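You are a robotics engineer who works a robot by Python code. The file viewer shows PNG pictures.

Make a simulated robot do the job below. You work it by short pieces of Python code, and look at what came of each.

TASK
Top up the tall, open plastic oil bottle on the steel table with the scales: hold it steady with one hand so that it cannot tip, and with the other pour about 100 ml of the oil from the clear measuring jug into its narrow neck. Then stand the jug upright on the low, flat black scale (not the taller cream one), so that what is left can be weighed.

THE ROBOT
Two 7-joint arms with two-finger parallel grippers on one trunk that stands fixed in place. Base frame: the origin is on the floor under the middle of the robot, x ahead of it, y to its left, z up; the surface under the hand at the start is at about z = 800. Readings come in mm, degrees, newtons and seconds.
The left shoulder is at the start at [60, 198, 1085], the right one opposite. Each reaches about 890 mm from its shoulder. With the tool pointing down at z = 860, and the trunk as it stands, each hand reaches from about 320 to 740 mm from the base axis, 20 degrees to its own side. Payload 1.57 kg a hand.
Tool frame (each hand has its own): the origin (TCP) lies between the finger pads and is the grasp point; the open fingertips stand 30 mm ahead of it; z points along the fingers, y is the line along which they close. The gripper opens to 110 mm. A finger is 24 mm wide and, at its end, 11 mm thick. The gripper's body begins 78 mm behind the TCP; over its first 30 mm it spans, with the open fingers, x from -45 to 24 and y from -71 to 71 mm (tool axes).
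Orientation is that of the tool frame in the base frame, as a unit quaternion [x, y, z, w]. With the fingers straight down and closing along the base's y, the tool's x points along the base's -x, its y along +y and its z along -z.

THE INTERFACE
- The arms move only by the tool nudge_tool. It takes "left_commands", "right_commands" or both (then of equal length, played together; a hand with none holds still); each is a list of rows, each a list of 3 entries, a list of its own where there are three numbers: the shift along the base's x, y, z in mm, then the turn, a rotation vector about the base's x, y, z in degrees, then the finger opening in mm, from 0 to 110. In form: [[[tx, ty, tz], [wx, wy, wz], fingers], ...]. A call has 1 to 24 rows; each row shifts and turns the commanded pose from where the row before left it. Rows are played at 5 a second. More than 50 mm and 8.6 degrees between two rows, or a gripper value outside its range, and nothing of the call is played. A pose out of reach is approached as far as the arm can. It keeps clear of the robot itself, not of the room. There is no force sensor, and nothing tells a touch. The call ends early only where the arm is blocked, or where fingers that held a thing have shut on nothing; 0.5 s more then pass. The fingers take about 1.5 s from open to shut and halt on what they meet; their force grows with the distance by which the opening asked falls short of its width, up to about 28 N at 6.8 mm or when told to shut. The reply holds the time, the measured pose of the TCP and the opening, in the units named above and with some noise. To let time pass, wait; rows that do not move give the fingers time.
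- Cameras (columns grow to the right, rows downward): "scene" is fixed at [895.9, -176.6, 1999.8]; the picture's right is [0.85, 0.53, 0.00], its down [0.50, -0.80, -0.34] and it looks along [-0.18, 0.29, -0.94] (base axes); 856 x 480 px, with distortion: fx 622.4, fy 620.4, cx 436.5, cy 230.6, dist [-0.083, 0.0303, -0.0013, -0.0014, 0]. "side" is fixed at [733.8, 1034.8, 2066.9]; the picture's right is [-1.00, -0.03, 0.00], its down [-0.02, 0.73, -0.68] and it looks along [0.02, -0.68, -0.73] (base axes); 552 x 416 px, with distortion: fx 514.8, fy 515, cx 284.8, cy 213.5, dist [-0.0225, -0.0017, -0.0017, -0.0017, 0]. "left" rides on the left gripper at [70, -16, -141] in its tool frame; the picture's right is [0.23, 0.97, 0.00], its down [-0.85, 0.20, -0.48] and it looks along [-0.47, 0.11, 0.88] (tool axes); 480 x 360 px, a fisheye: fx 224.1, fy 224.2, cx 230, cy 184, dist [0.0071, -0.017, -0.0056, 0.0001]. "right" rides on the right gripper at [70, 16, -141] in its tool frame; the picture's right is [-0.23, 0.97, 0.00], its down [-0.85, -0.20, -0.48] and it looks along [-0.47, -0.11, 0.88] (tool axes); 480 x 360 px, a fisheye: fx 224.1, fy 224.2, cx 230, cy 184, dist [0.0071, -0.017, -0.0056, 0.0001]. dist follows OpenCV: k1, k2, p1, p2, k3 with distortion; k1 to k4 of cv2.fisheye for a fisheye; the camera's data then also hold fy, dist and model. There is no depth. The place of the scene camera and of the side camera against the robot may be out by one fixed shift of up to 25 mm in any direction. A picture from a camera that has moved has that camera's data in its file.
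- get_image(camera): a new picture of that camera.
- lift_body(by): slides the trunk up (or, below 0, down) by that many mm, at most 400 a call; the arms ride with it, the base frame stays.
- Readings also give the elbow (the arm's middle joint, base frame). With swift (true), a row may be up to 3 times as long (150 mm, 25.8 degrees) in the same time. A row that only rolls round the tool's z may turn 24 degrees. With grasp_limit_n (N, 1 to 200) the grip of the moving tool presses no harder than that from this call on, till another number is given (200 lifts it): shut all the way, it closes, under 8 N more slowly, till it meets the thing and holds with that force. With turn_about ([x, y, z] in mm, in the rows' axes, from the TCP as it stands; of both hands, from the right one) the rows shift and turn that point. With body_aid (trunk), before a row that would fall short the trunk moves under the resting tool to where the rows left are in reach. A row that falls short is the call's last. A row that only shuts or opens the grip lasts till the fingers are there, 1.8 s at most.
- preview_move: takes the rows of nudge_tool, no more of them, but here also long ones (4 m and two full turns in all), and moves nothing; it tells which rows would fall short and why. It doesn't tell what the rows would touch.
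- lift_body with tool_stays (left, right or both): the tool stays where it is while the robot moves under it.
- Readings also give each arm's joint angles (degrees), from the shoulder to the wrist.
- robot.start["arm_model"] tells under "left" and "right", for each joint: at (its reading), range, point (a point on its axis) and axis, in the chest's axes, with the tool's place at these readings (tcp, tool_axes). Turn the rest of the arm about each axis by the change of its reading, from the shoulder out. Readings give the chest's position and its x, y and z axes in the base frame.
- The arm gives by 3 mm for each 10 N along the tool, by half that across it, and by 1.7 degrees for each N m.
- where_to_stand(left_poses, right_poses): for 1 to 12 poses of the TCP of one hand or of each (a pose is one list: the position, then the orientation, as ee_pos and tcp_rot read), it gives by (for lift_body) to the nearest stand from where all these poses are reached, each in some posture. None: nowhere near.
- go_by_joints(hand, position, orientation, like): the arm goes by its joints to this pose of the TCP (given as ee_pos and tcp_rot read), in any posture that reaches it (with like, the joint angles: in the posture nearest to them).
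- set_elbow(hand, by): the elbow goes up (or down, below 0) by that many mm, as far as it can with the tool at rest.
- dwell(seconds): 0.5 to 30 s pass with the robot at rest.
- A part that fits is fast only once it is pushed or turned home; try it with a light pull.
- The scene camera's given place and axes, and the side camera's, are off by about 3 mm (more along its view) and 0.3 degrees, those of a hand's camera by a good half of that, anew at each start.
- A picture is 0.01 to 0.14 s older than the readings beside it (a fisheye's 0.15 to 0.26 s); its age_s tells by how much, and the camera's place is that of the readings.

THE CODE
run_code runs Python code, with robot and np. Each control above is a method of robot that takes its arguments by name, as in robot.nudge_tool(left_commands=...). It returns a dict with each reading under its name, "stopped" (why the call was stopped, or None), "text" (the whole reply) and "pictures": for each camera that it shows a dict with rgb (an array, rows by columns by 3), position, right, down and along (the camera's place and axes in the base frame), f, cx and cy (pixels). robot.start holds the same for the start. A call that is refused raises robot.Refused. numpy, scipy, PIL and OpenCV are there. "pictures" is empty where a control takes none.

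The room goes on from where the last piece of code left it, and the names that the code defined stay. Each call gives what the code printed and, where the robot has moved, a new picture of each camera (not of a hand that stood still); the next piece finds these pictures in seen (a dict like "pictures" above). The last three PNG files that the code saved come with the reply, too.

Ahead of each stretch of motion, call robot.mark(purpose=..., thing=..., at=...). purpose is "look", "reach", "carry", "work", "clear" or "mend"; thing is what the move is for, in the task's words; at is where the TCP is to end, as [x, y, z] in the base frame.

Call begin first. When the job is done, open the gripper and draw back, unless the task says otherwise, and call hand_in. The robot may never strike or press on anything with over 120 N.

Request:
begin()

```text
The code runs in /workdir/runs/start0.
clock: 0.0
left_ee_pos: [549.8, 197.7, 1084.2]
left_tcp_rot: [0.0, 1.0, -0.001, -0.001]
left_opening: 110.0
left_joint angles: [-29.0, 26.1, -27.1, 78.2, -8.5, 79.8, 5.8]
left_elbow: [213.0, 227.8, 1354.8]
right_ee_pos: [548.9, -198.6, 1084.6]
right_tcp_rot: [0.0, 1.0, -0.001, -0.001]
right_opening: 109.8
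right_joint angles: [-22.5, 24.9, -17.7, 78.2, -12.8, 80.3, 8.6]
right_elbow: [214.8, -237.6, 1350.6]
trunk travel left (down, up): [-533.0, 57.0]
chest position: [2.3, -0.0, 1084.4]
chest axes: [[1.0, 0.0, -0.002], [0.0, 1.0, 0.0], [0.002, 0.0, 1.0]]
at 0 s; pictures: scene, right, left, side
```

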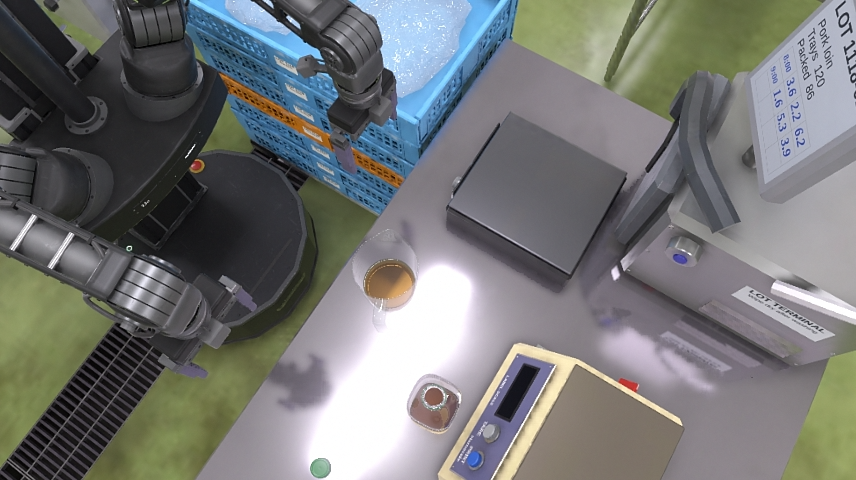

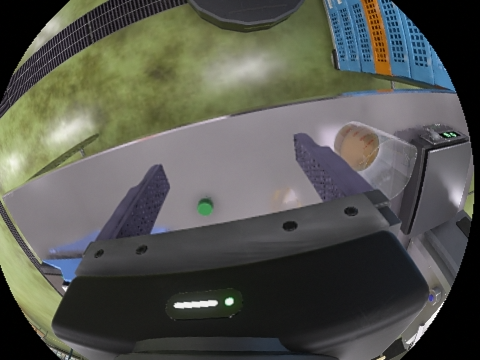

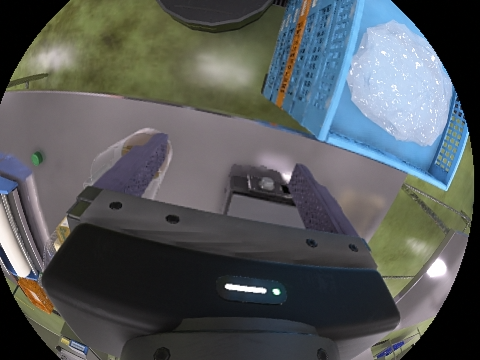

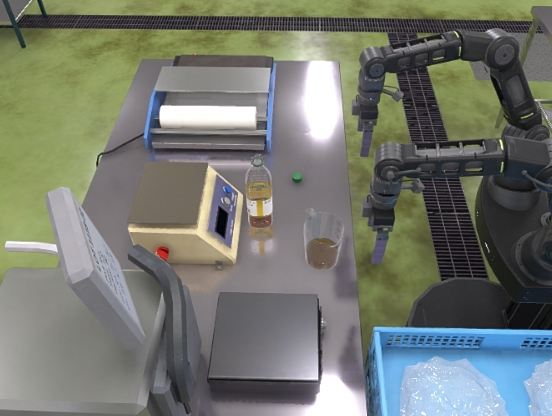

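```python
import cv2, json
from PIL import Image
print(robot.start.keys())
P=robot.start['pictures']
for k,v in P.items():
    print(k,{a:(b if a!='rgb' else b.shape) for a,b in v.items()})
print(robot.start['arm_model'])
print(robot.start['text'])
def crop(p,box,s,name):
    im=Image.fromarray(p['rgb'] if isinstance(p,dict) else p).crop(box)
    im=im.resize((im.width*s,im.height*s),Image.BICUBIC); im.save(name)
crop(P['scene'],(320,200,500,460),5,'a.png')
crop(P['side'],(225,135,365,285),8,'b.png')
```

```text
dict_keys(['stopped', 'text', 'clock', 'left_ee_pos', 'left_tcp_rot', 'left_opening', 'left_joint angles', 'left_elbow', 'right_ee_pos', 'right_tcp_rot', 'right_opening', 'right_joint angles', 'right_elbow', 'trunk travel left (down, up)', 'chest position', 'chest axes', 'pictures', 'arm_model'])
scene {'position': array([ 895.9, -176.6, 1999.8]), 'right': array([0.8496, 0.5274, 0.    ]), 'down': array([ 0.4953, -0.7979, -0.3436]), 'along': array([-0.1812,  0.292 , -0.9391]), 'f': 622.4, 'cx': 436.5, 'cy': 230.6, 'fy': 620.4, 'dist': array([-0.083 ,  0.0303, -0.0013, -0.0014,  0.    ]), 'model': 'radial', 'age_s': 0.035, 'rgb': (480, 856, 3)}
right {'position': array([ 477.2, -181.7, 1226.3]), 'right': array([ 2.261e-01,  9.741e-01, -1.000e-04]), 'down': array([ 0.8556, -0.1986,  0.4779]), 'along': array([ 0.4655, -0.1081, -0.8784]), 'f': 224.1, 'cx': 230.0, 'cy': 184.0, 'fy': 224.2, 'dist': array([ 0.0071, -0.017 , -0.0056,  0.0001]), 'model': 'fisheye', 'age_s': 0.207, 'rgb': (360, 480, 3)}
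left {'position': array([ 479.4,  182.9, 1224.5]), 'right': array([-2.275e-01,  9.737e-01, -1.000e-04]), 'down': array([0.8558, 0.2   , 0.4772]), 'along': array([ 0.4646,  0.1085, -0.8788]), 'f': 224.1, 'cx': 230.0, 'cy': 184.0, 'fy': 224.2, 'dist': array([ 0.0071, -0.017 , -0.0056,  0.0001]), 'model': 'fisheye', 'age_s': 0.217, 'rgb': (360, 480, 3)}
side {'position': array([ 733.8, 1034.8, 2066.9]), 'right': array([-0.9996, -0.0266,  0.    ]), 'down': array([-0.0195,  0.732 , -0.681 ]), 'along': array([ 0.0181, -0.6808, -0.7323]), 'f': 514.8, 'cx': 284.8, 'cy': 213.5, 'fy': 515.0, 'dist': array([-0.0225, -0.0017, -0.0017, -0.0017,  0.    ]), 'model': 'radial', 'age_s': 0.045, 'rgb': (416, 552, 3)}
{'left': {'at': [-29.03, 26.13, -27.15, 78.21, -8.55, 79.76, 5.79], 'range': [[-129.0, 129.0], [-84.0, 118.0], [-147.0, 147.0], [2.0, 147.0], [-164.0, 164.0], [-81.0, 81.0], [-172.0, 172.0]], 'point': [[58.2, 143.5, -150.2], [57.9, 198.5, 0.4], [93.3, 208.4, 85.1], [209.1, 227.0, 269.6], [320.9, 221.1, 285.9], [544.0, 198.5, 246.1], [544.2, 198.5, 176.1]], 'axis': [[-0.0019, 0.3429, 0.9394], [0.4858, 0.8214, -0.2989], [-0.3833, -0.1072, -0.9174], [0.0738, 0.9865, -0.1461], [-0.9796, 0.0992, 0.1749], [0.1008, 0.9949, 0.0003], [-0.003, 0.0, 1.0]], 'slides': [False, False, False, False, False, False, False], 'tcp': [544.8, 198.4, 3.1], 'tool_axes': [[-1.0, 0.0, -0.003], [0.0, 1.0, 0.0], [0.003, 0.0, -1.0]]}, 'right': {'at': [-22.46, 24.92, -17.65, 78.21, -12.77, 80.32, 8.62], 'range': [[-129.0, 129.0], [-84.0, 118.0], [-147.0, 147.0], [2.0, 147.0], [-164.0, 164.0], [-81.0, 81.0], [-172.0, 172.0]], 'point': [[58.2, -143.4, -150.2], [57.9, -198.4, 0.4], [93.7, -213.2, 84.3], [210.3, -240.9, 267.1], [321.7, -232.1, 284.1], [543.9, -198.4, 246.4], [544.1, -198.4, 176.4]], 'axis': [[0.0019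, 0.3429, -0.9394], [-0.3826, 0.8682, 0.3161], [0.3876, -0.1598, 0.9079], [-0.1102, 0.9698, 0.2177], [0.9751, 0.1479, -0.1652], [-0.1501, 0.9887, -0.0003], [0.0029, 0.0001, -1.0]], 'slides': [False, False, False, False, False, False, False], 'tcp': [544.6, -198.4, 3.4], 'tool_axes': [[-1.0, -0.0002, -0.0029], [-0.0002, 1.0, 0.0001], [0.0029, 0.0001, -1.0]]}}
clock: 0.0
left_ee_pos: [549.8, 197.7, 1084.2]
left_tcp_rot: [0.0, 1.0, -0.001, -0.001]
left_opening: 110.0
left_joint angles: [-29.0, 26.1, -27.1, 78.2, -8.5, 79.8, 5.8]
left_elbow: [213.0, 227.8, 1354.8]
right_ee_pos: [548.9, -198.6, 1084.6]
right_tcp_rot: [0.0, 1.0, -0.001, -0.001]
right_opening: 109.8
right_joint angles: [-22.5, 24.9, -17.7, 78.2, -12.8, 80.3, 8.6]
right_elbow: [214.8, -237.6, 1350.6]
trunk travel left (down, up): [-533.0, 57.0]
chest position: [2.3, -0.0, 1084.4]
chest axes: [[1.0, 0.0, -0.002], [0.0, 1.0, 0.0], [0.002, 0.0, 1.0]]
at 0 s; pictures: a.png, b.png
```

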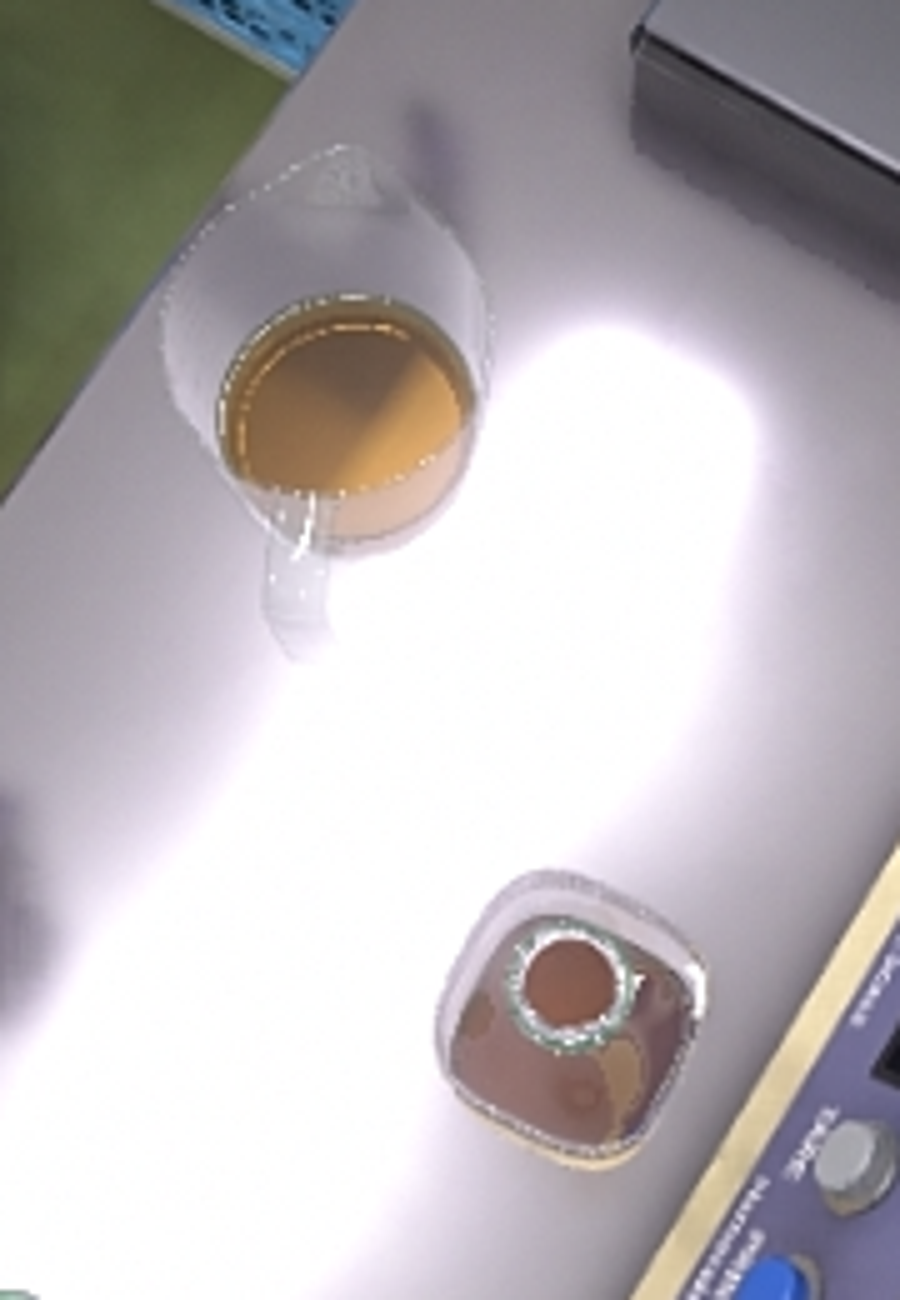

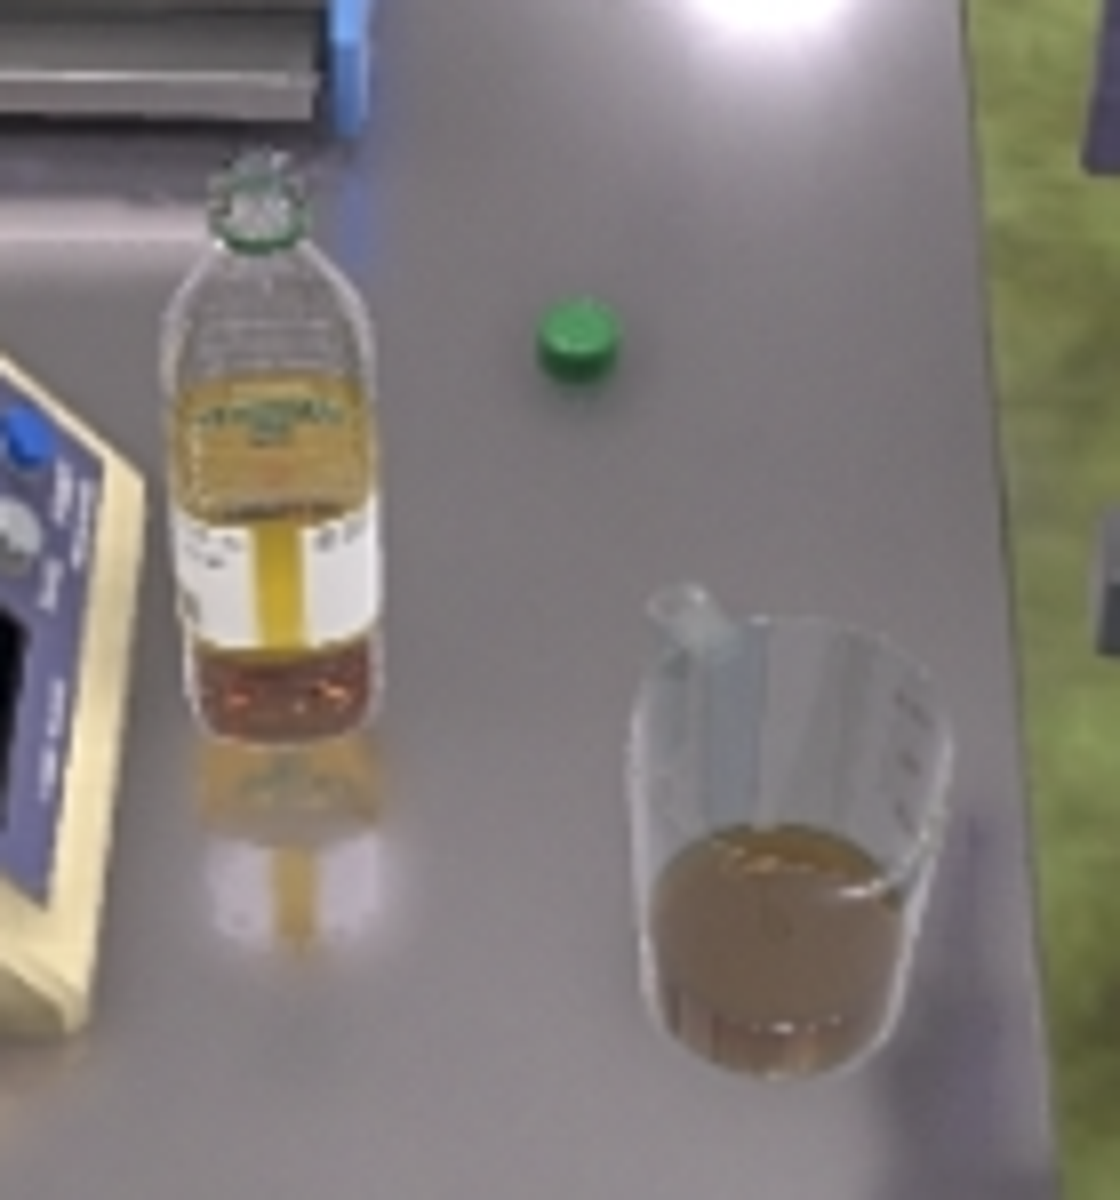

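```python
from scipy.spatial.transform import Rotation as Rot
from scipy.optimize import least_squares
def camR(p): return np.array([p['right'],p['down'],p['along']])
def KK(p): return np.array([[p['f'],0,p['cx']],[0,p['fy'],p['cy']],[0,0,1.]])
def proj(p,X):
    X=np.atleast_2d(np.array(X,float)); c=(X-p['position'])@camR(p).T
    if p['model']=='fisheye':
        r=np.hypot(c[:,0],c[:,1]); th=np.arctan2(r,c[:,2]); k=p['dist']
        td=th*(1+k[0]*th**2+k[1]*th**4+k[2]*th**6+k[3]*th**8)
        s=td/np.maximum(r,1e-9)
        return np.c_[p['f']*c[:,0]*s+p['cx'],p['fy']*c[:,1]*s+p['cy']]
    return cv2.projectPoints(c.reshape(-1,1,3),np.zeros(3),np.zeros(3),KK(p),np.array(p['dist'],float))[0].reshape(-1,2)
def ray(p,uv):
    uv=np.array(uv,float)
    if p['model']=='fisheye':
        x=(uv[0]-p['cx'])/p['f']; y=(uv[1]-p['cy'])/p['fy']; td=np.hypot(x,y); th=td; k=p['dist']
        for i in range(30): th=td/(1+k[0]*th**2+k[1]*th**4+k[2]*th**6+k[3]*th**8)
        d=np.array([x/td*np.sin(th),y/td*np.sin(th),np.cos(th)])
    else:
        n=cv2.undistortPoints(uv.reshape(1,1,2),KK(p),np.array(p['dist'],float)).ravel(); d=np.array([n[0],n[1],1])
    d=d@camR(p); return d/np.linalg.norm(d)
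def onz(p,uv,z):
    d=ray(p,uv); return p['position']+d*(z-p['position'][2])/d[2]
def tri(*obs):
    A=np.zeros((3,3));b=np.zeros(3)
    for p,uv in obs:
        d=ray(p,uv);M=np.eye(3)-np.outer(d,d);A+=M;b+=M@p['position']
    X=np.linalg.solve(A,b)
    return X.round(1),[round(float(np.linalg.norm(np.cross(X-p['position'],ray(p,uv)))),1) for p,uv in obs]
def avg(cam,n=8):
    ims=[]
    for i in range(n):
        r=robot.get_image(camera=cam); p=r['pictures'][cam]; ims.append(p['rgb'].astype(float))
    p=dict(p); p['rgb']=np.mean(ims,0).round().astype(np.uint8); p['flt']=np.mean(ims,0); return p
A={c:avg(c) for c in ['scene','side','left','right']}
print(robot.get_image(camera='scene')['text'])
def view(p,box,s,name,pts=None,lines=None,grid=10,gain=None):
    x0,y0,x1,y1=box
    im=(p['flt'] if 'flt' in p else p['rgb'].astype(float))[y0:y1,x0:x1]
    if gain: im=(im-gain[0])*255/(gain[1]-gain[0])
    im=cv2.resize(im.astype(np.float32),None,fx=s,fy=s,interpolation=cv2.INTER_CUBIC).clip(0,255).astype(np.uint8).copy()
    T=lambda uv:(int(round((uv[0]-x0+.5)*s-.5)),int(round((uv[1]-y0+.5)*s-.5)))
    if grid:
        for x in range((x0//grid+1)*grid,x1,grid):
            a=T((x,y0)); cv2.line(im,(a[0],0),(a[0],8),(255,255,0),1); cv2.putText(im,str(x),(a[0]-12,20),0,.38,(255,255,0),1)
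        for y in range((y0//grid+1)*grid,y1,grid):
            a=T((x0,y)); cv2.line(im,(0,a[1]),(8,a[1]),(255,255,0),1); cv2.putText(im,str(y),(10,a[1]+4),0,.38,(255,255,0),1)
    if pts is not None:
        for uv in proj(p,pts): cv2.circle(im,T(uv),2,(255,0,0),-1)
    if lines is not None:
        for L in lines:
            for uv in proj(p,L): cv2.circle(im,T(uv),1,(255,0,0),-1)
    Image.fromarray(im).save(name)
def px(box,s,u,v): return ((u+.5)/s-.5+box[0],(v+.5)/s-.5+box[1])
print('cap',tri((A['scene'],(320.5,467.5)),(A['side'],(297,176.5))), tri((A['left'],(38,158)),(A['right'],(205.5,208))))
view(A['right'],(290,90,470,250),6,'a.png')
view(A['left'],(20,100,200,280),6,'b.png')
view(A['scene'],(140,250,290,390),7,'c.png',pts=[[548.9,-198.6+60,1054.6],[548.9,-198.6-60,1054.6]])
```

```text
taken
cap (array([ 728.5, -306.1,  817.8]), [2.5, 2.5]) (array([ 755.1, -306.3,  789.1]), [3.3, 3.3])
at 0 s; pictures: a.png, b.png, c.png
```

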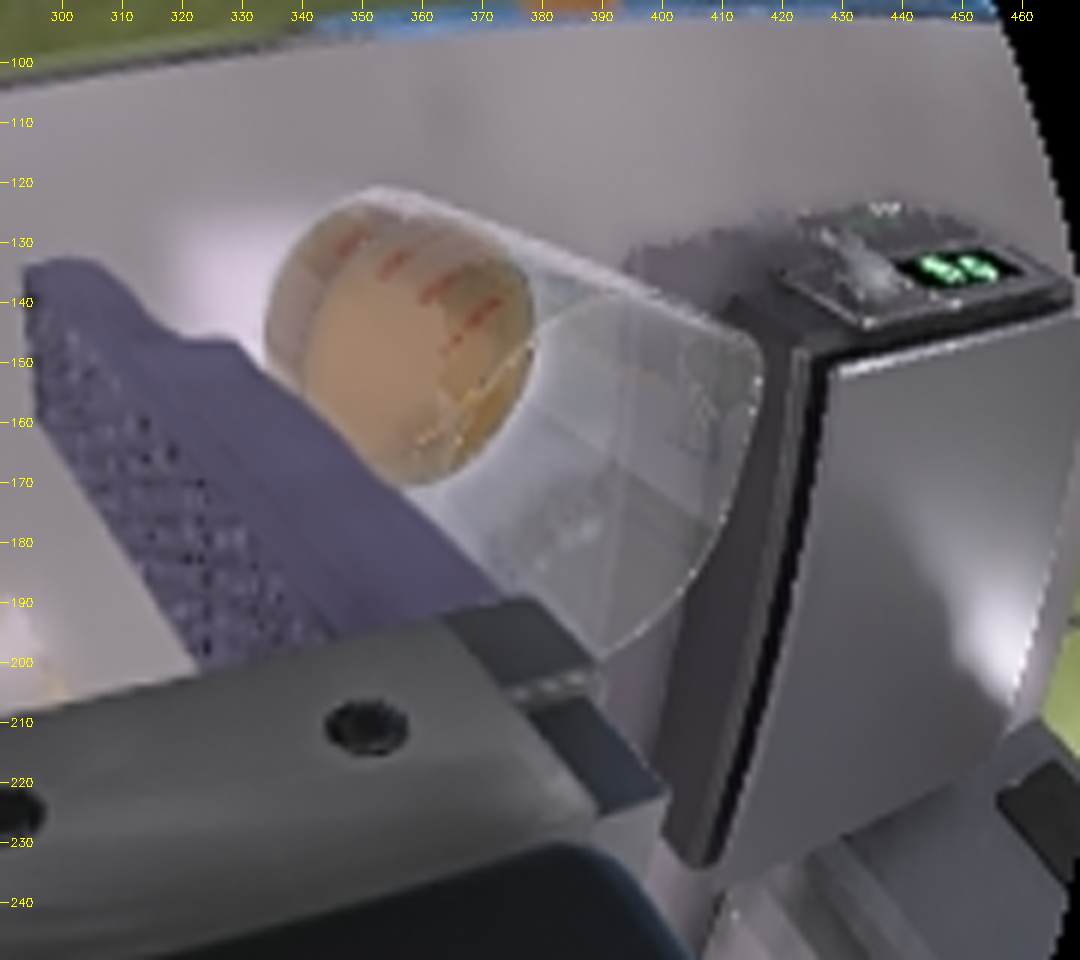

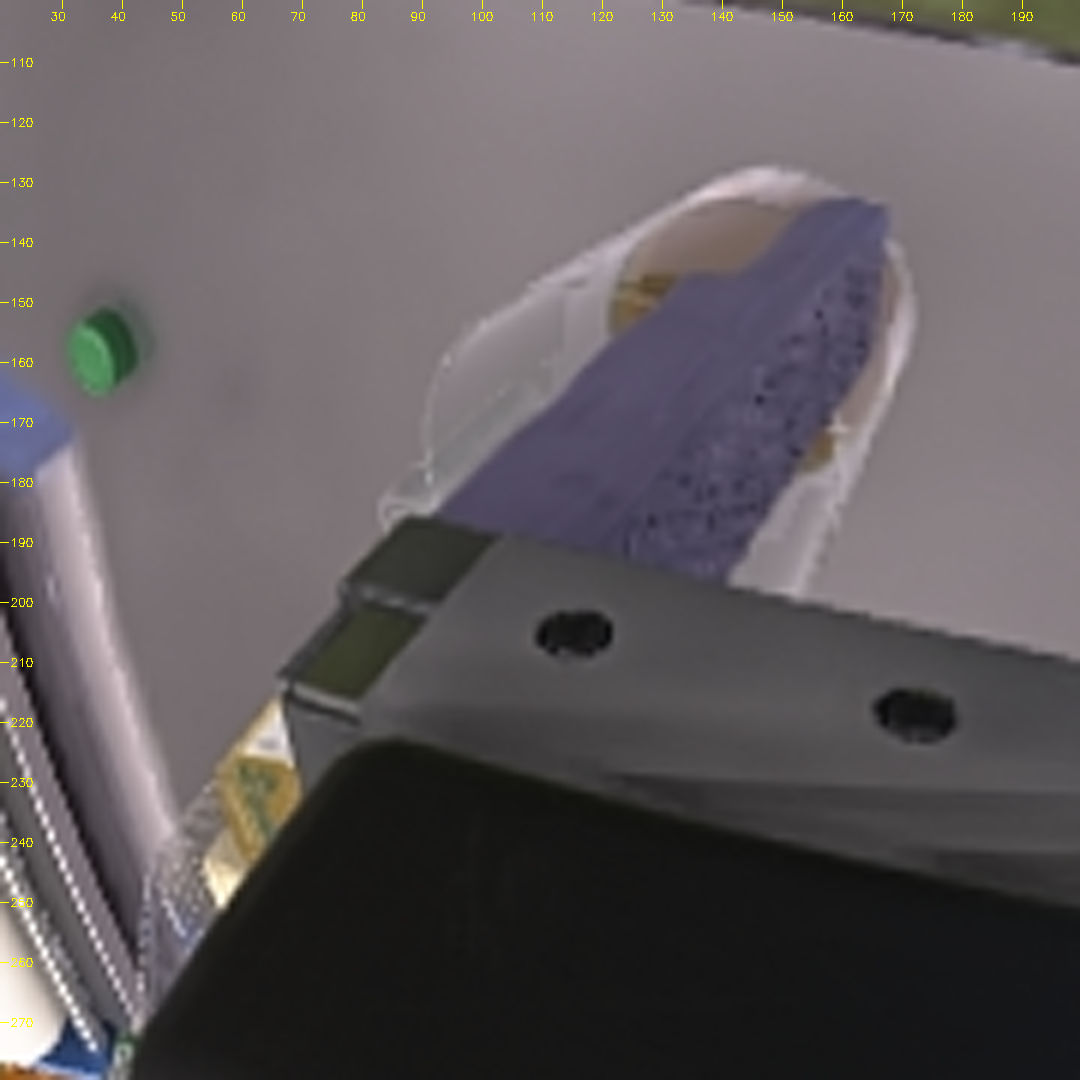

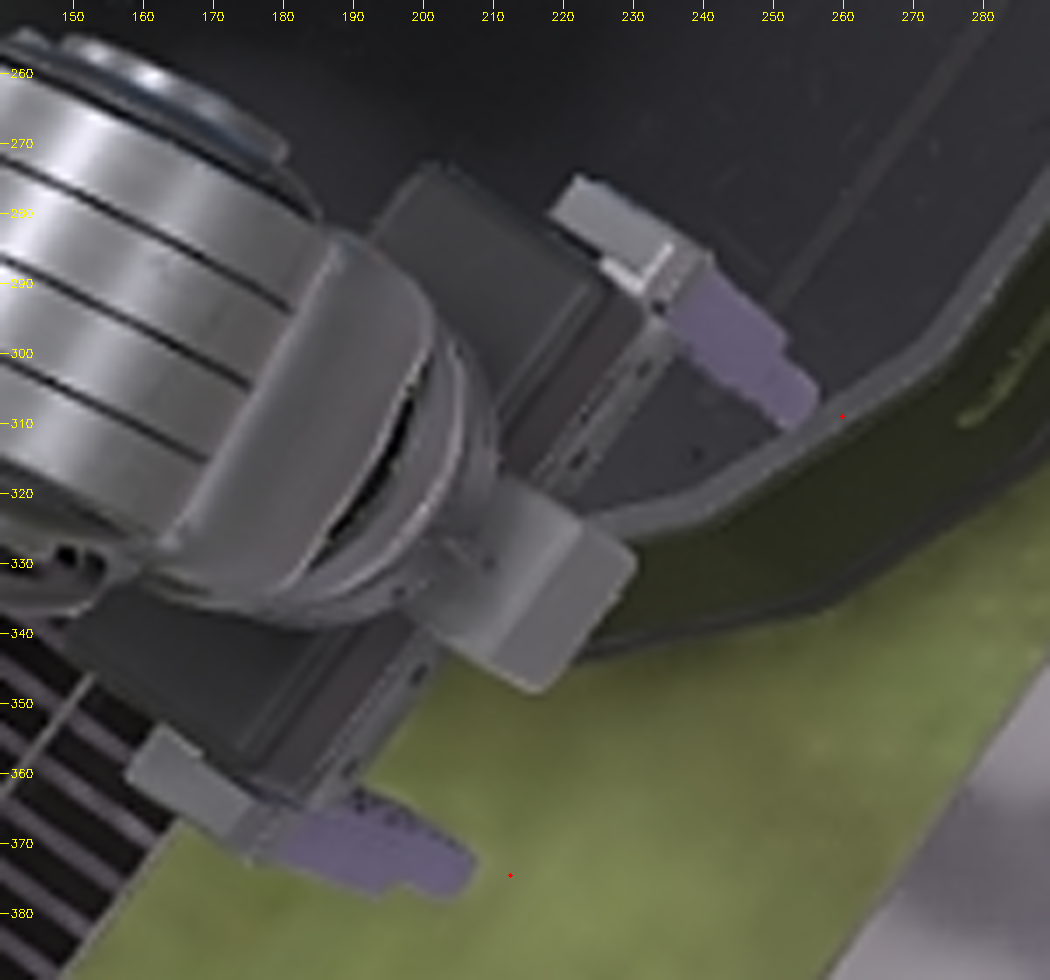

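```python
S=robot.start
def tipbox(pos,q,op):
    R=Rot.from_quat(q).as_matrix(); pts=[]
    for s in (-1,1):
        for x in (-12,12):
            for y in (op/2,op/2+11):
                pts.append(np.array(pos)+R@[x,s*y,30])
    return np.array(pts)
TL=tipbox(S['left_ee_pos'],S['left_tcp_rot'],110);TR=tipbox(S['right_ee_pos'],S['right_tcp_rot'],110)
view(A['scene'],(300,70,410,190),8,'a.png',pts=TL)
view(A['side'],(340,90,410,170),12,'b.png',pts=TR)
view(A['side'],(345,195,415,275),12,'c.png',pts=TL)
```

```text
at 0 s; pictures: a.png, b.png, c.png
```

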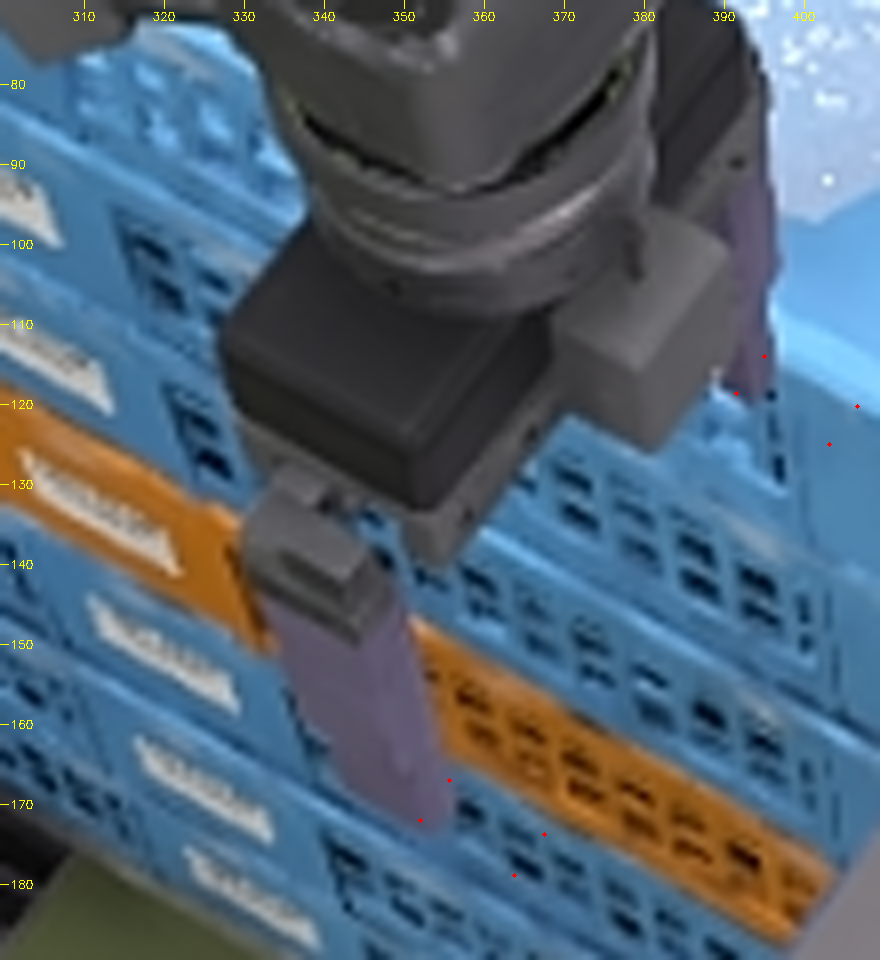

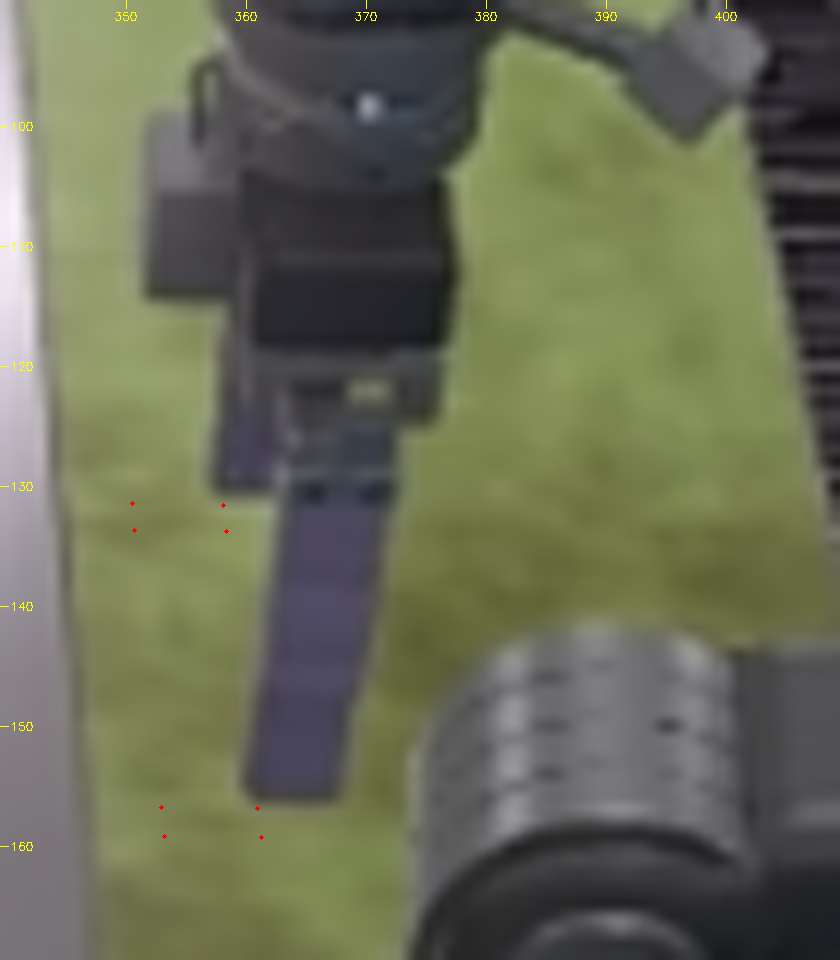

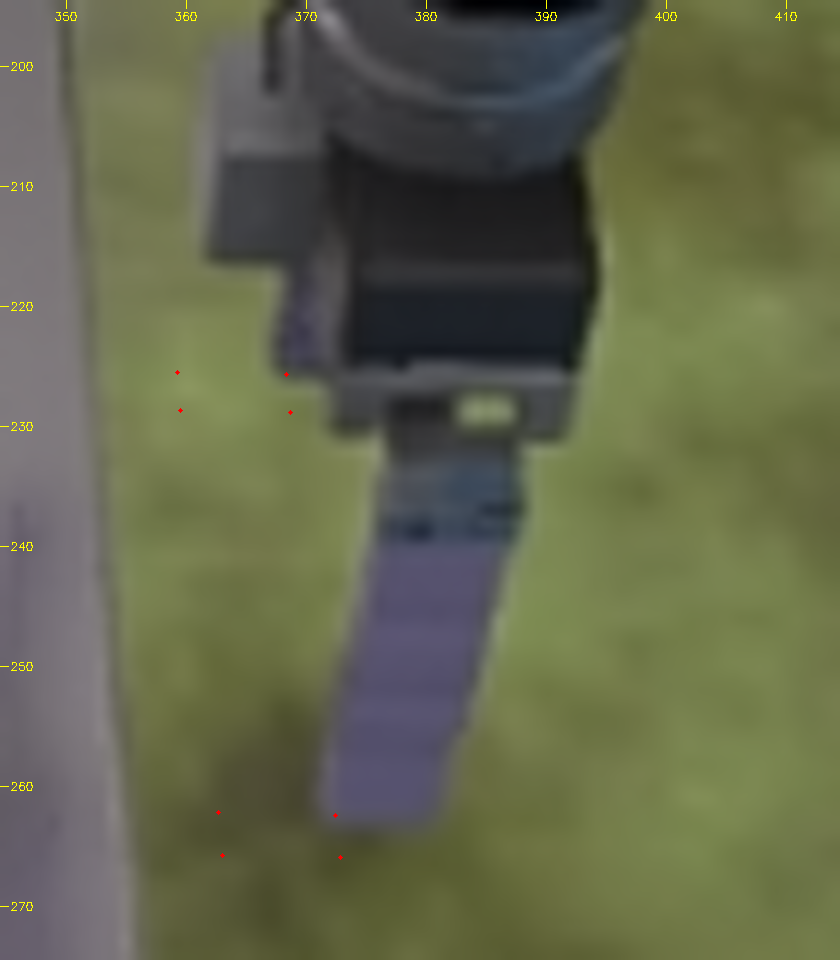

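```python
def tp(h,x,y,z=30,r=S):
    return np.array(r[h+'_ee_pos'])+Rot.from_quat(r[h+'_tcp_rot']).apply([x,y,z])
bA=(300,70);bB=(340,90);bC=(345,195);bD=(140,250)
cal=[('side',tp('right',-12,66),px(bB,12,243,801)),('side',tp('right',12,66),px(bB,12,340,803)),('side',tp('right',-12,-55),px(bB,12,210,494)),
('side',tp('left',-12,66),px(bC,12,318,826)),('side',tp('left',12,66),px(bC,12,439,828)),('side',tp('left',-12,-55),px(bC,12,272,379)),
('scene',tp('left',-12,-66),px(bA,8,437,842)),('scene',tp('left',12,-66),px(bA,8,346,790)),('scene',tp('left',-12,55),px(bA,8,752,409)),('scene',tp('left',-12,66),px(bA,8,778,374)),
('scene',tp('right',-12,66),px(bD,7,822,398)),('scene',tp('right',-12,55),px(bD,7,790,434)),('scene',tp('right',-12,-55),px(bD,7,480,858)),('scene',tp('right',-12,-66),px(bD,7,455,901))]
def adj(p,t,w=(0,0,0)):
    q=dict(p);q['position']=p['position']+np.array(t);R=Rot.from_rotvec(np.radians(w))
    for k in('right','down','along'):q[k]=R.apply(p[k])
    return q
def res(v):
    C={'scene':adj(A['scene'],v[:3]+v[3:6],v[6:9]),'side':adj(A['side'],v[:3]+v[9:12],v[12:15])}
    r=[(proj(C[c],X)[0]-uv)/.5 for c,X,uv in cal]
    return np.concatenate(r+[v[3:6]/3,v[6:9]/.25,v[9:12]/3,v[12:15]/.25])
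o=least_squares(res,np.zeros(15));print(o.x.round(2),o.fun.round(1))
v=o.x
CAL={'scene':(v[:3]+v[3:6],v[6:9]),'side':(v[:3]+v[9:12],v[12:15])}
C={c:adj(A[c],*CAL[c]) for c in CAL};C['left']=A['left'];C['right']=A['right']
view(C['scene'],(140,250,290,390),7,'a.png',pts=TR)
view(C['scene'],(430,100,640,300),5,'b.png')
view(C['side'],(195,280,345,405),7,'c.png')
print('cap',tri((C['scene'],(320.5,467.5)),(C['side'],(297,176))))
```

```text
[ 1.751e+01  7.100e-01 -8.350e+00 -2.900e-01  1.290e+00  4.600e-01
  1.700e-01  7.000e-02  2.000e-02  2.900e-01 -1.290e+00 -4.600e-01
  8.000e-02 -5.000e-02  1.000e-02] [ 0.1  0.3  0.1  0.2 -0.   0.4  0.2 -0.3 -0.3 -0.3 -0.1 -0.1 -0.6  0.
 -1.5 -0.7  0.4  0.6  0.9 -0.   0.  -1.   0.6  0.4  1.   0.2 -0.9  0.3
 -0.1  0.4  0.2  0.7  0.3  0.1  0.1 -0.4 -0.2  0.3 -0.2  0. ]
cap (array([ 746.3, -299.9,  814.6]), [1.2, 1.2])
at 0 s; pictures: a.png, b.png, c.png
```

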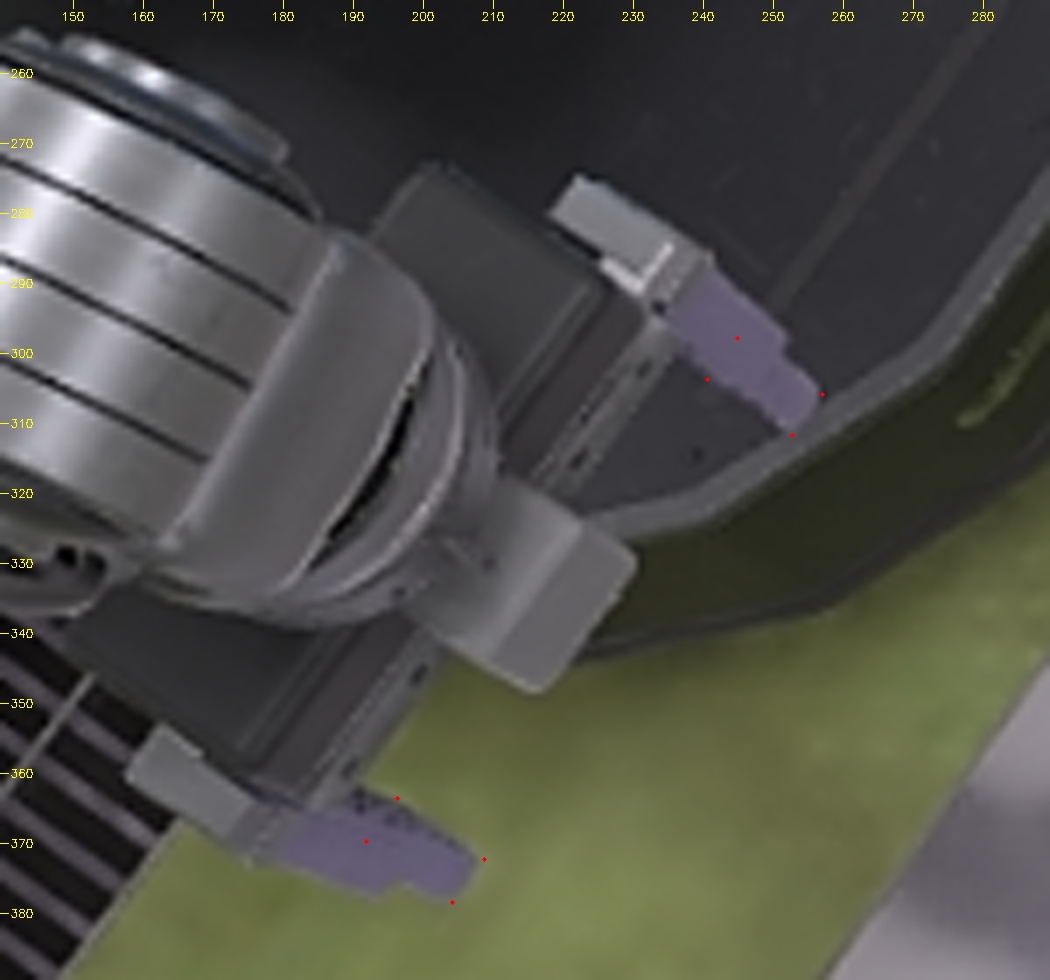

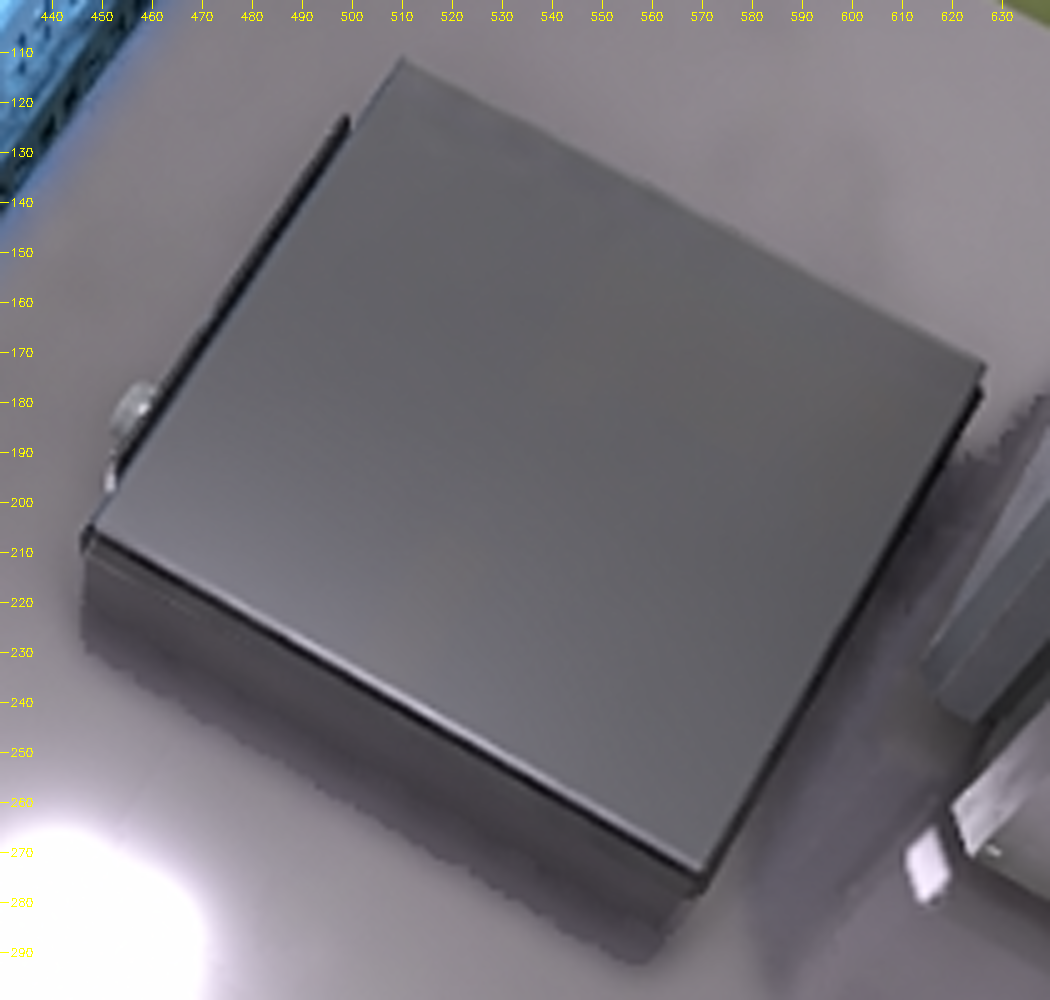

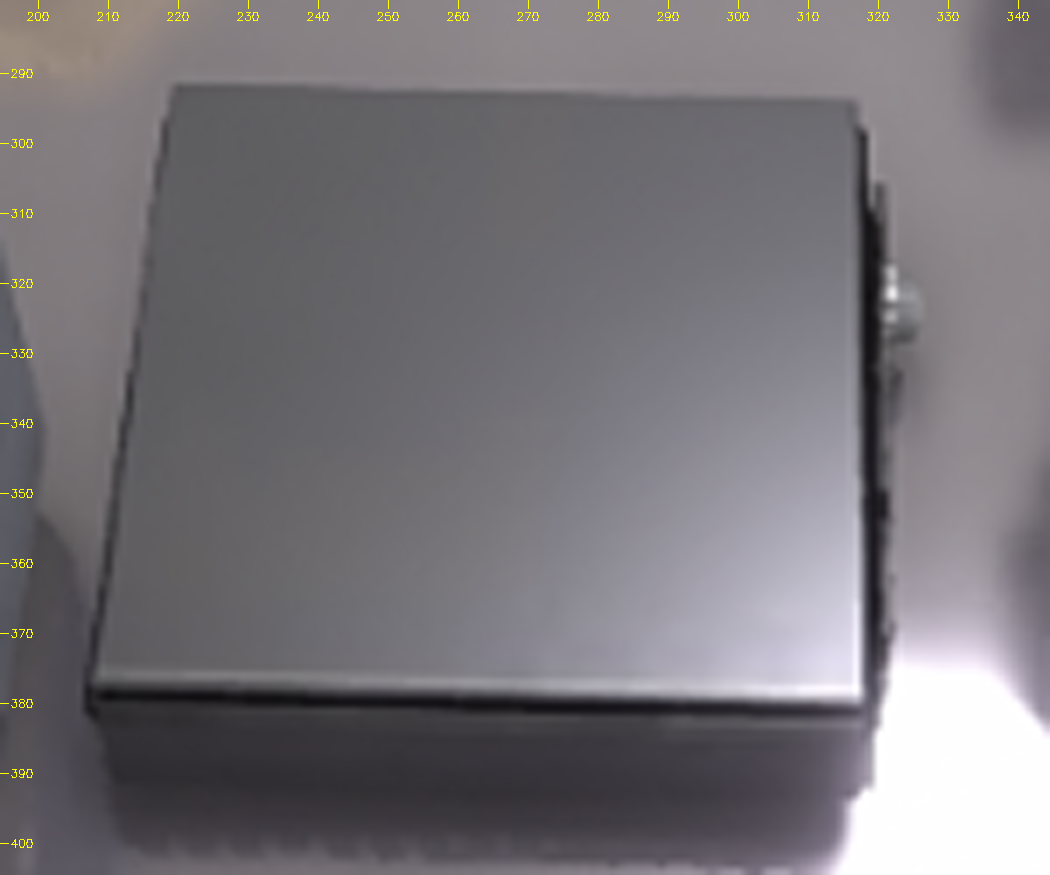

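```python
b1=(430,100);b2=(195,280)
for a,b in [((403,57),(864,697)),((987,366),(93,681)),((703,872),(172,85)),((92,521),(857,101))]:
    print(tri((C['scene'],px(b1,5,*a)),(C['side'],px(b2,7,*b))))
print('with right cam',tri((C['scene'],px(b1,5,92,521)),(C['side'],px(b2,7,857,101)),(C['right'],px((290,90),6,833,368))))
print('cap',tri((C['scene'],(320.5,467.5)),(C['side'],(297,176)),(C['right'],(205.2,209.5)),(C['left'],(35,159.3))))
view(C['scene'],(340,220,430,340),9,'a.png',gain=(90,255))
view(C['side'],(292,198,356,278),14,'b.png',gain=(70,190))
view(C['side'],(232,145,290,235),13,'c.png')
```

```text
(array([686.2, 481.8, 874.7]), [0.4, 0.4])
(array([954.3, 482.8, 874.3]), [0.3, 0.3])
(array([954.6, 234.9, 874.4]), [0.1, 0.1])
(array([685.5, 235.6, 874.7]), [0.0, 0.0])
with right cam (array([684.6, 235.8, 873.5]), [0.7, 1.2, 1.6])
cap (array([ 746.5, -300.9,  810.7]), [0.9, 2.8, 2.4, 3.8])
at 0 s; pictures: a.png, b.png, c.png
```

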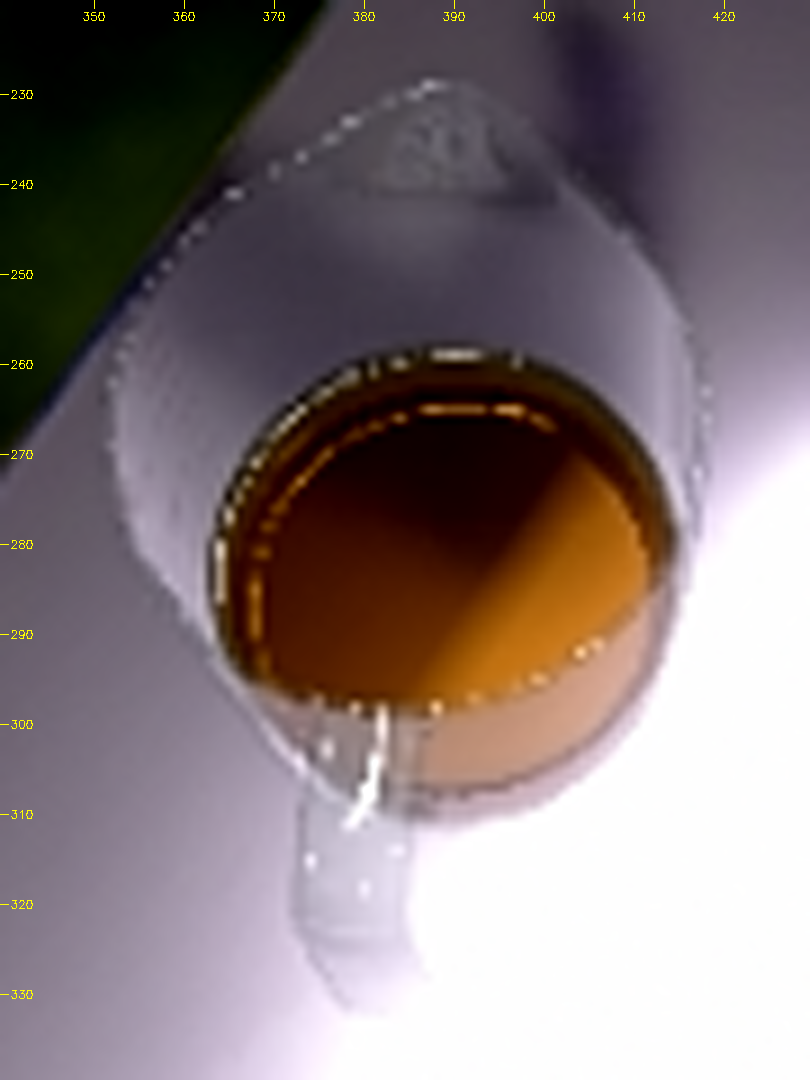

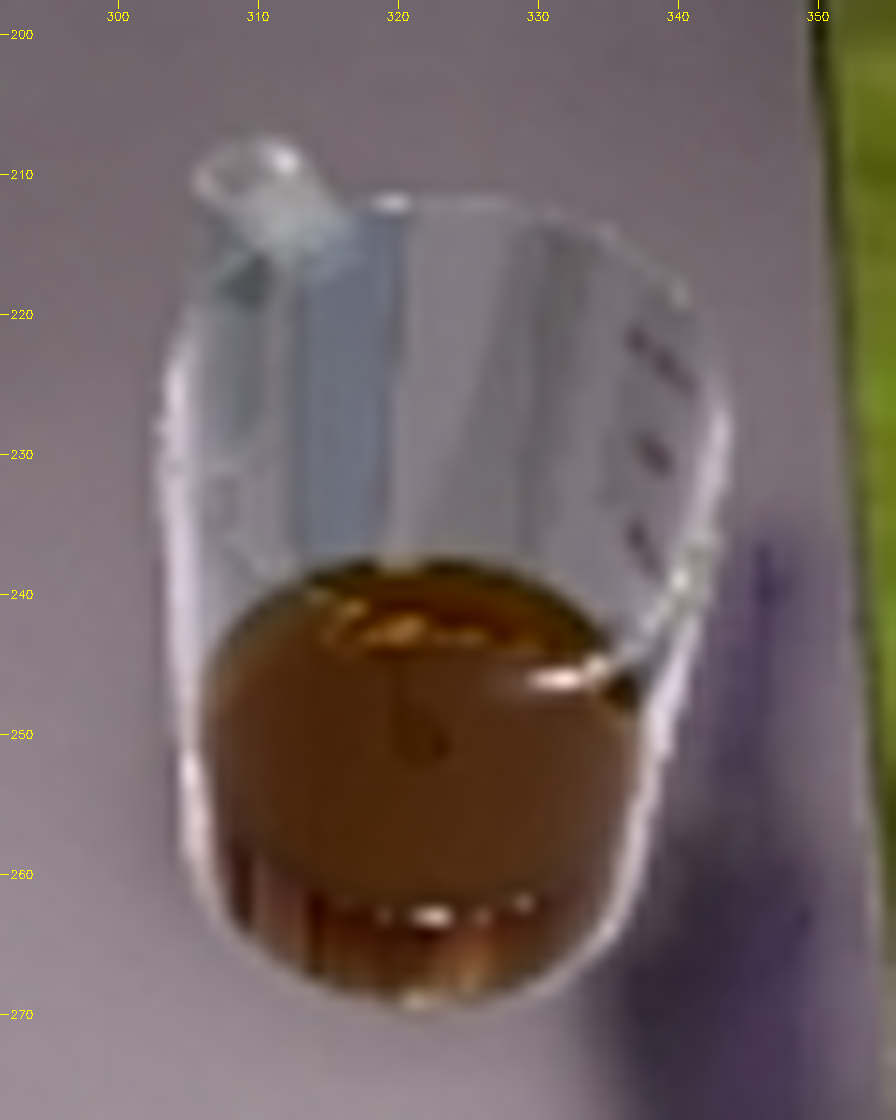

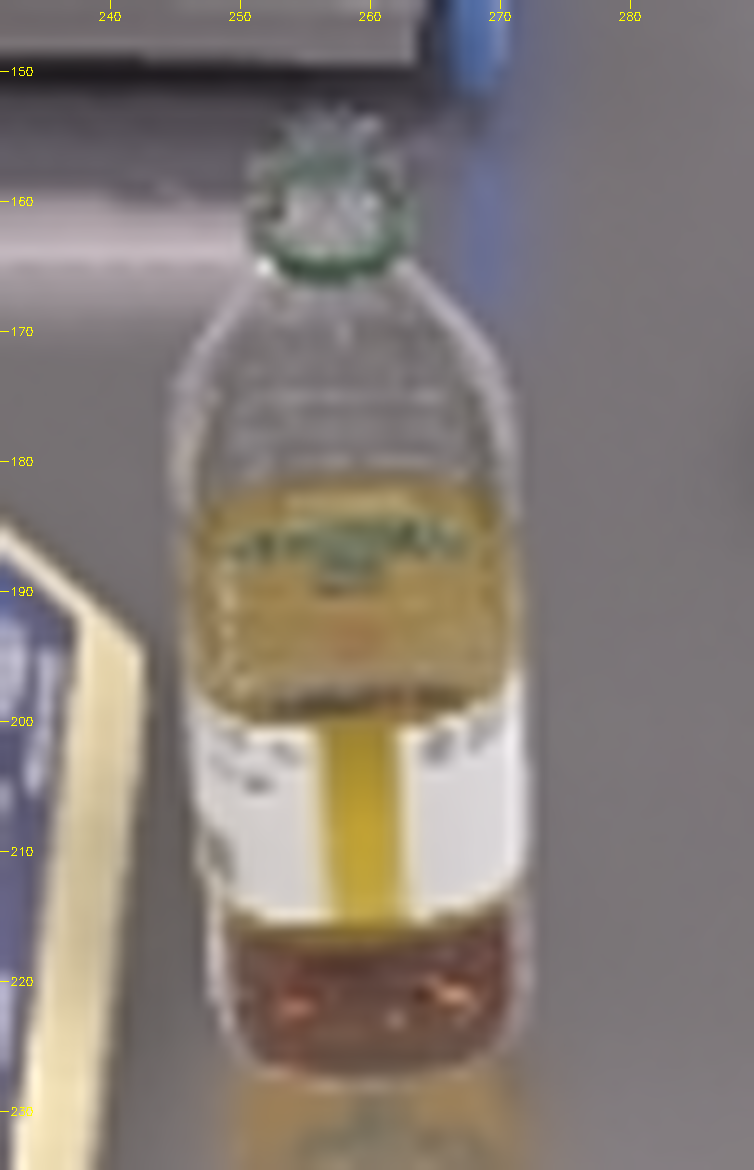

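```python
def circ(c,r,n=120):
    t=np.linspace(0,2*np.pi,n,endpoint=False);return np.c_[c[0]+r*np.cos(t),c[1]+r*np.sin(t),np.full(n,c[2])]
def fitcirc(obs,x0,fixz=None):
    def f(v):
        z=v[2] if fixz is None else fixz
        out=[]
        for p,uv in obs:
            X=onz(p,uv,z); out.append(np.hypot(X[0]-v[0],X[1]-v[1])-v[3])
        return out
    o=least_squares(f,x0);return o.x.round(1),o.fun.round(1)
sc=lambda u,v:(C['scene'],px((340,220),9,u,v)); sd=lambda u,v:(C['side'],px((292,198),14,u,v)); rt=lambda u,v:(C['right'],px((290,90),6,u,v)); lf=lambda u,v:(C['left'],px((20,100),6,u,v))
rim=[sc(112,383),sc(122,352),sc(148,284),sc(184,239),sc(706,392),sc(697,473),sc(689,330),sc(598,644),sc(538,679),sc(436,707),sc(355,707),sc(318,700),sc(626,234),
sd(393,202),sd(490,203),sd(606,233),sd(679,293),sd(724,410),sd(170,420),rt(420,441),rt(485,380),rt(530,345),rt(722,520),rt(679,596),rt(635,637),lf(447,361),lf(485,323),lf(425,440)]
print('rim',fitcirc(rim,[660,50,950,60]))
base=[sc(450,828),sc(560,800),sc(640,720),sc(330,800),sd(420,1008),sd(300,981),sd(225,930),sd(540,985),sd(610,935),rt(264,325),rt(290,245),rt(345,195),lf(770,167),lf(830,185),lf(905,255),lf(915,310)]
print('base',fitcirc(base,[660,50,800,50]),fitcirc(base,[660,50,800,50],800))
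oil=[sc(455,350),sc(330,378),sc(240,460),sc(209,570),sc(580,385),sc(650,455),sc(678,540),sd(420,557),sd(300,583),sd(540,588),sd(215,660),sd(610,650),rt(535,320),rt(505,420),rt(425,485),lf(610,310)]
print('oil',fitcirc(oil,[660,50,830,50]))
print('spout',tri(sc(447,82),sd(590,675),rt(757,350)))
print('handle top outer',tri(sc(352,935),sd(240,160)))
sb=lambda u,v:(C['side'],px((232,145),13,u,v))
print('ring',tri((C['scene'],px((320,200),5,570,987)),sb(328,220)))
print('mouth',tri((C['scene'],px((320,200),5,570,982)),sb(326,160)))
print('base front',onz(*sb(368,1088),800))
view(C['scene'],(400,365,470,440),14,'a.png')
view(C['scene'],(420,320,720,480),4,'b.png',grid=20)
view(C['side'],(115,145,285,285),6,'c.png')
```

```text
rim (array([667. ,  49.6, 942.2,  59.1]), array([-0.6, -1. , -0. , -0.2,  0.1, -0.9, -0.6,  0. , -0.6, -1.1, -1. ,
       -0.9, -1.3,  0.6,  0.9,  2.6,  1. , -1.9, -1.7, 10.5,  1.7, -1.1,
        2.3,  2.4,  1.2, -3.2, -3.1, -4. ]))
base (array([664.5,  50.7, 808.7,  53.2]), array([-0. ,  0.3, -1.5, -0.5, -0.9,  0.4,  1.6, -2. , -2.8, -0.9,  1.5,
        2. , -1.1, -0.3,  3. ,  1.2])) (array([665. ,  49.9, 799.7,  49.8]), array([ 0.5,  0.9, -0.1,  0.7, -3.3, -1.5,  1.1, -3. , -1.8, -2.6, -0.4,
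        1.8,  0.1,  0.3,  4. ,  3.2]))
oil (array([666.6,  49.9, 835.6,  49.6]), array([-1.2, -0.4,  0.6,  0.6, -0.1,  0.7,  0.8,  1.6,  0.7,  1. , -0.1,
       -0.8,  1.3, -1.3, -0.6, -2.9]))
spout (array([635.6, 115.9, 938.6]), [2.3, 4.3, 3.0])
handle top outer (array([709.8, -38.7, 922.7]), [1.1, 1.1])
ring (array([ 865.2, -104.4, 1052.5]), [0.0, 0.0])
mouth (array([ 865.2, -104.5, 1070.1]), [0.2, 0.2])
base front [863.0217876  -64.88395436 800.        ]
at 0 s; pictures: a.png, b.png, c.png
```

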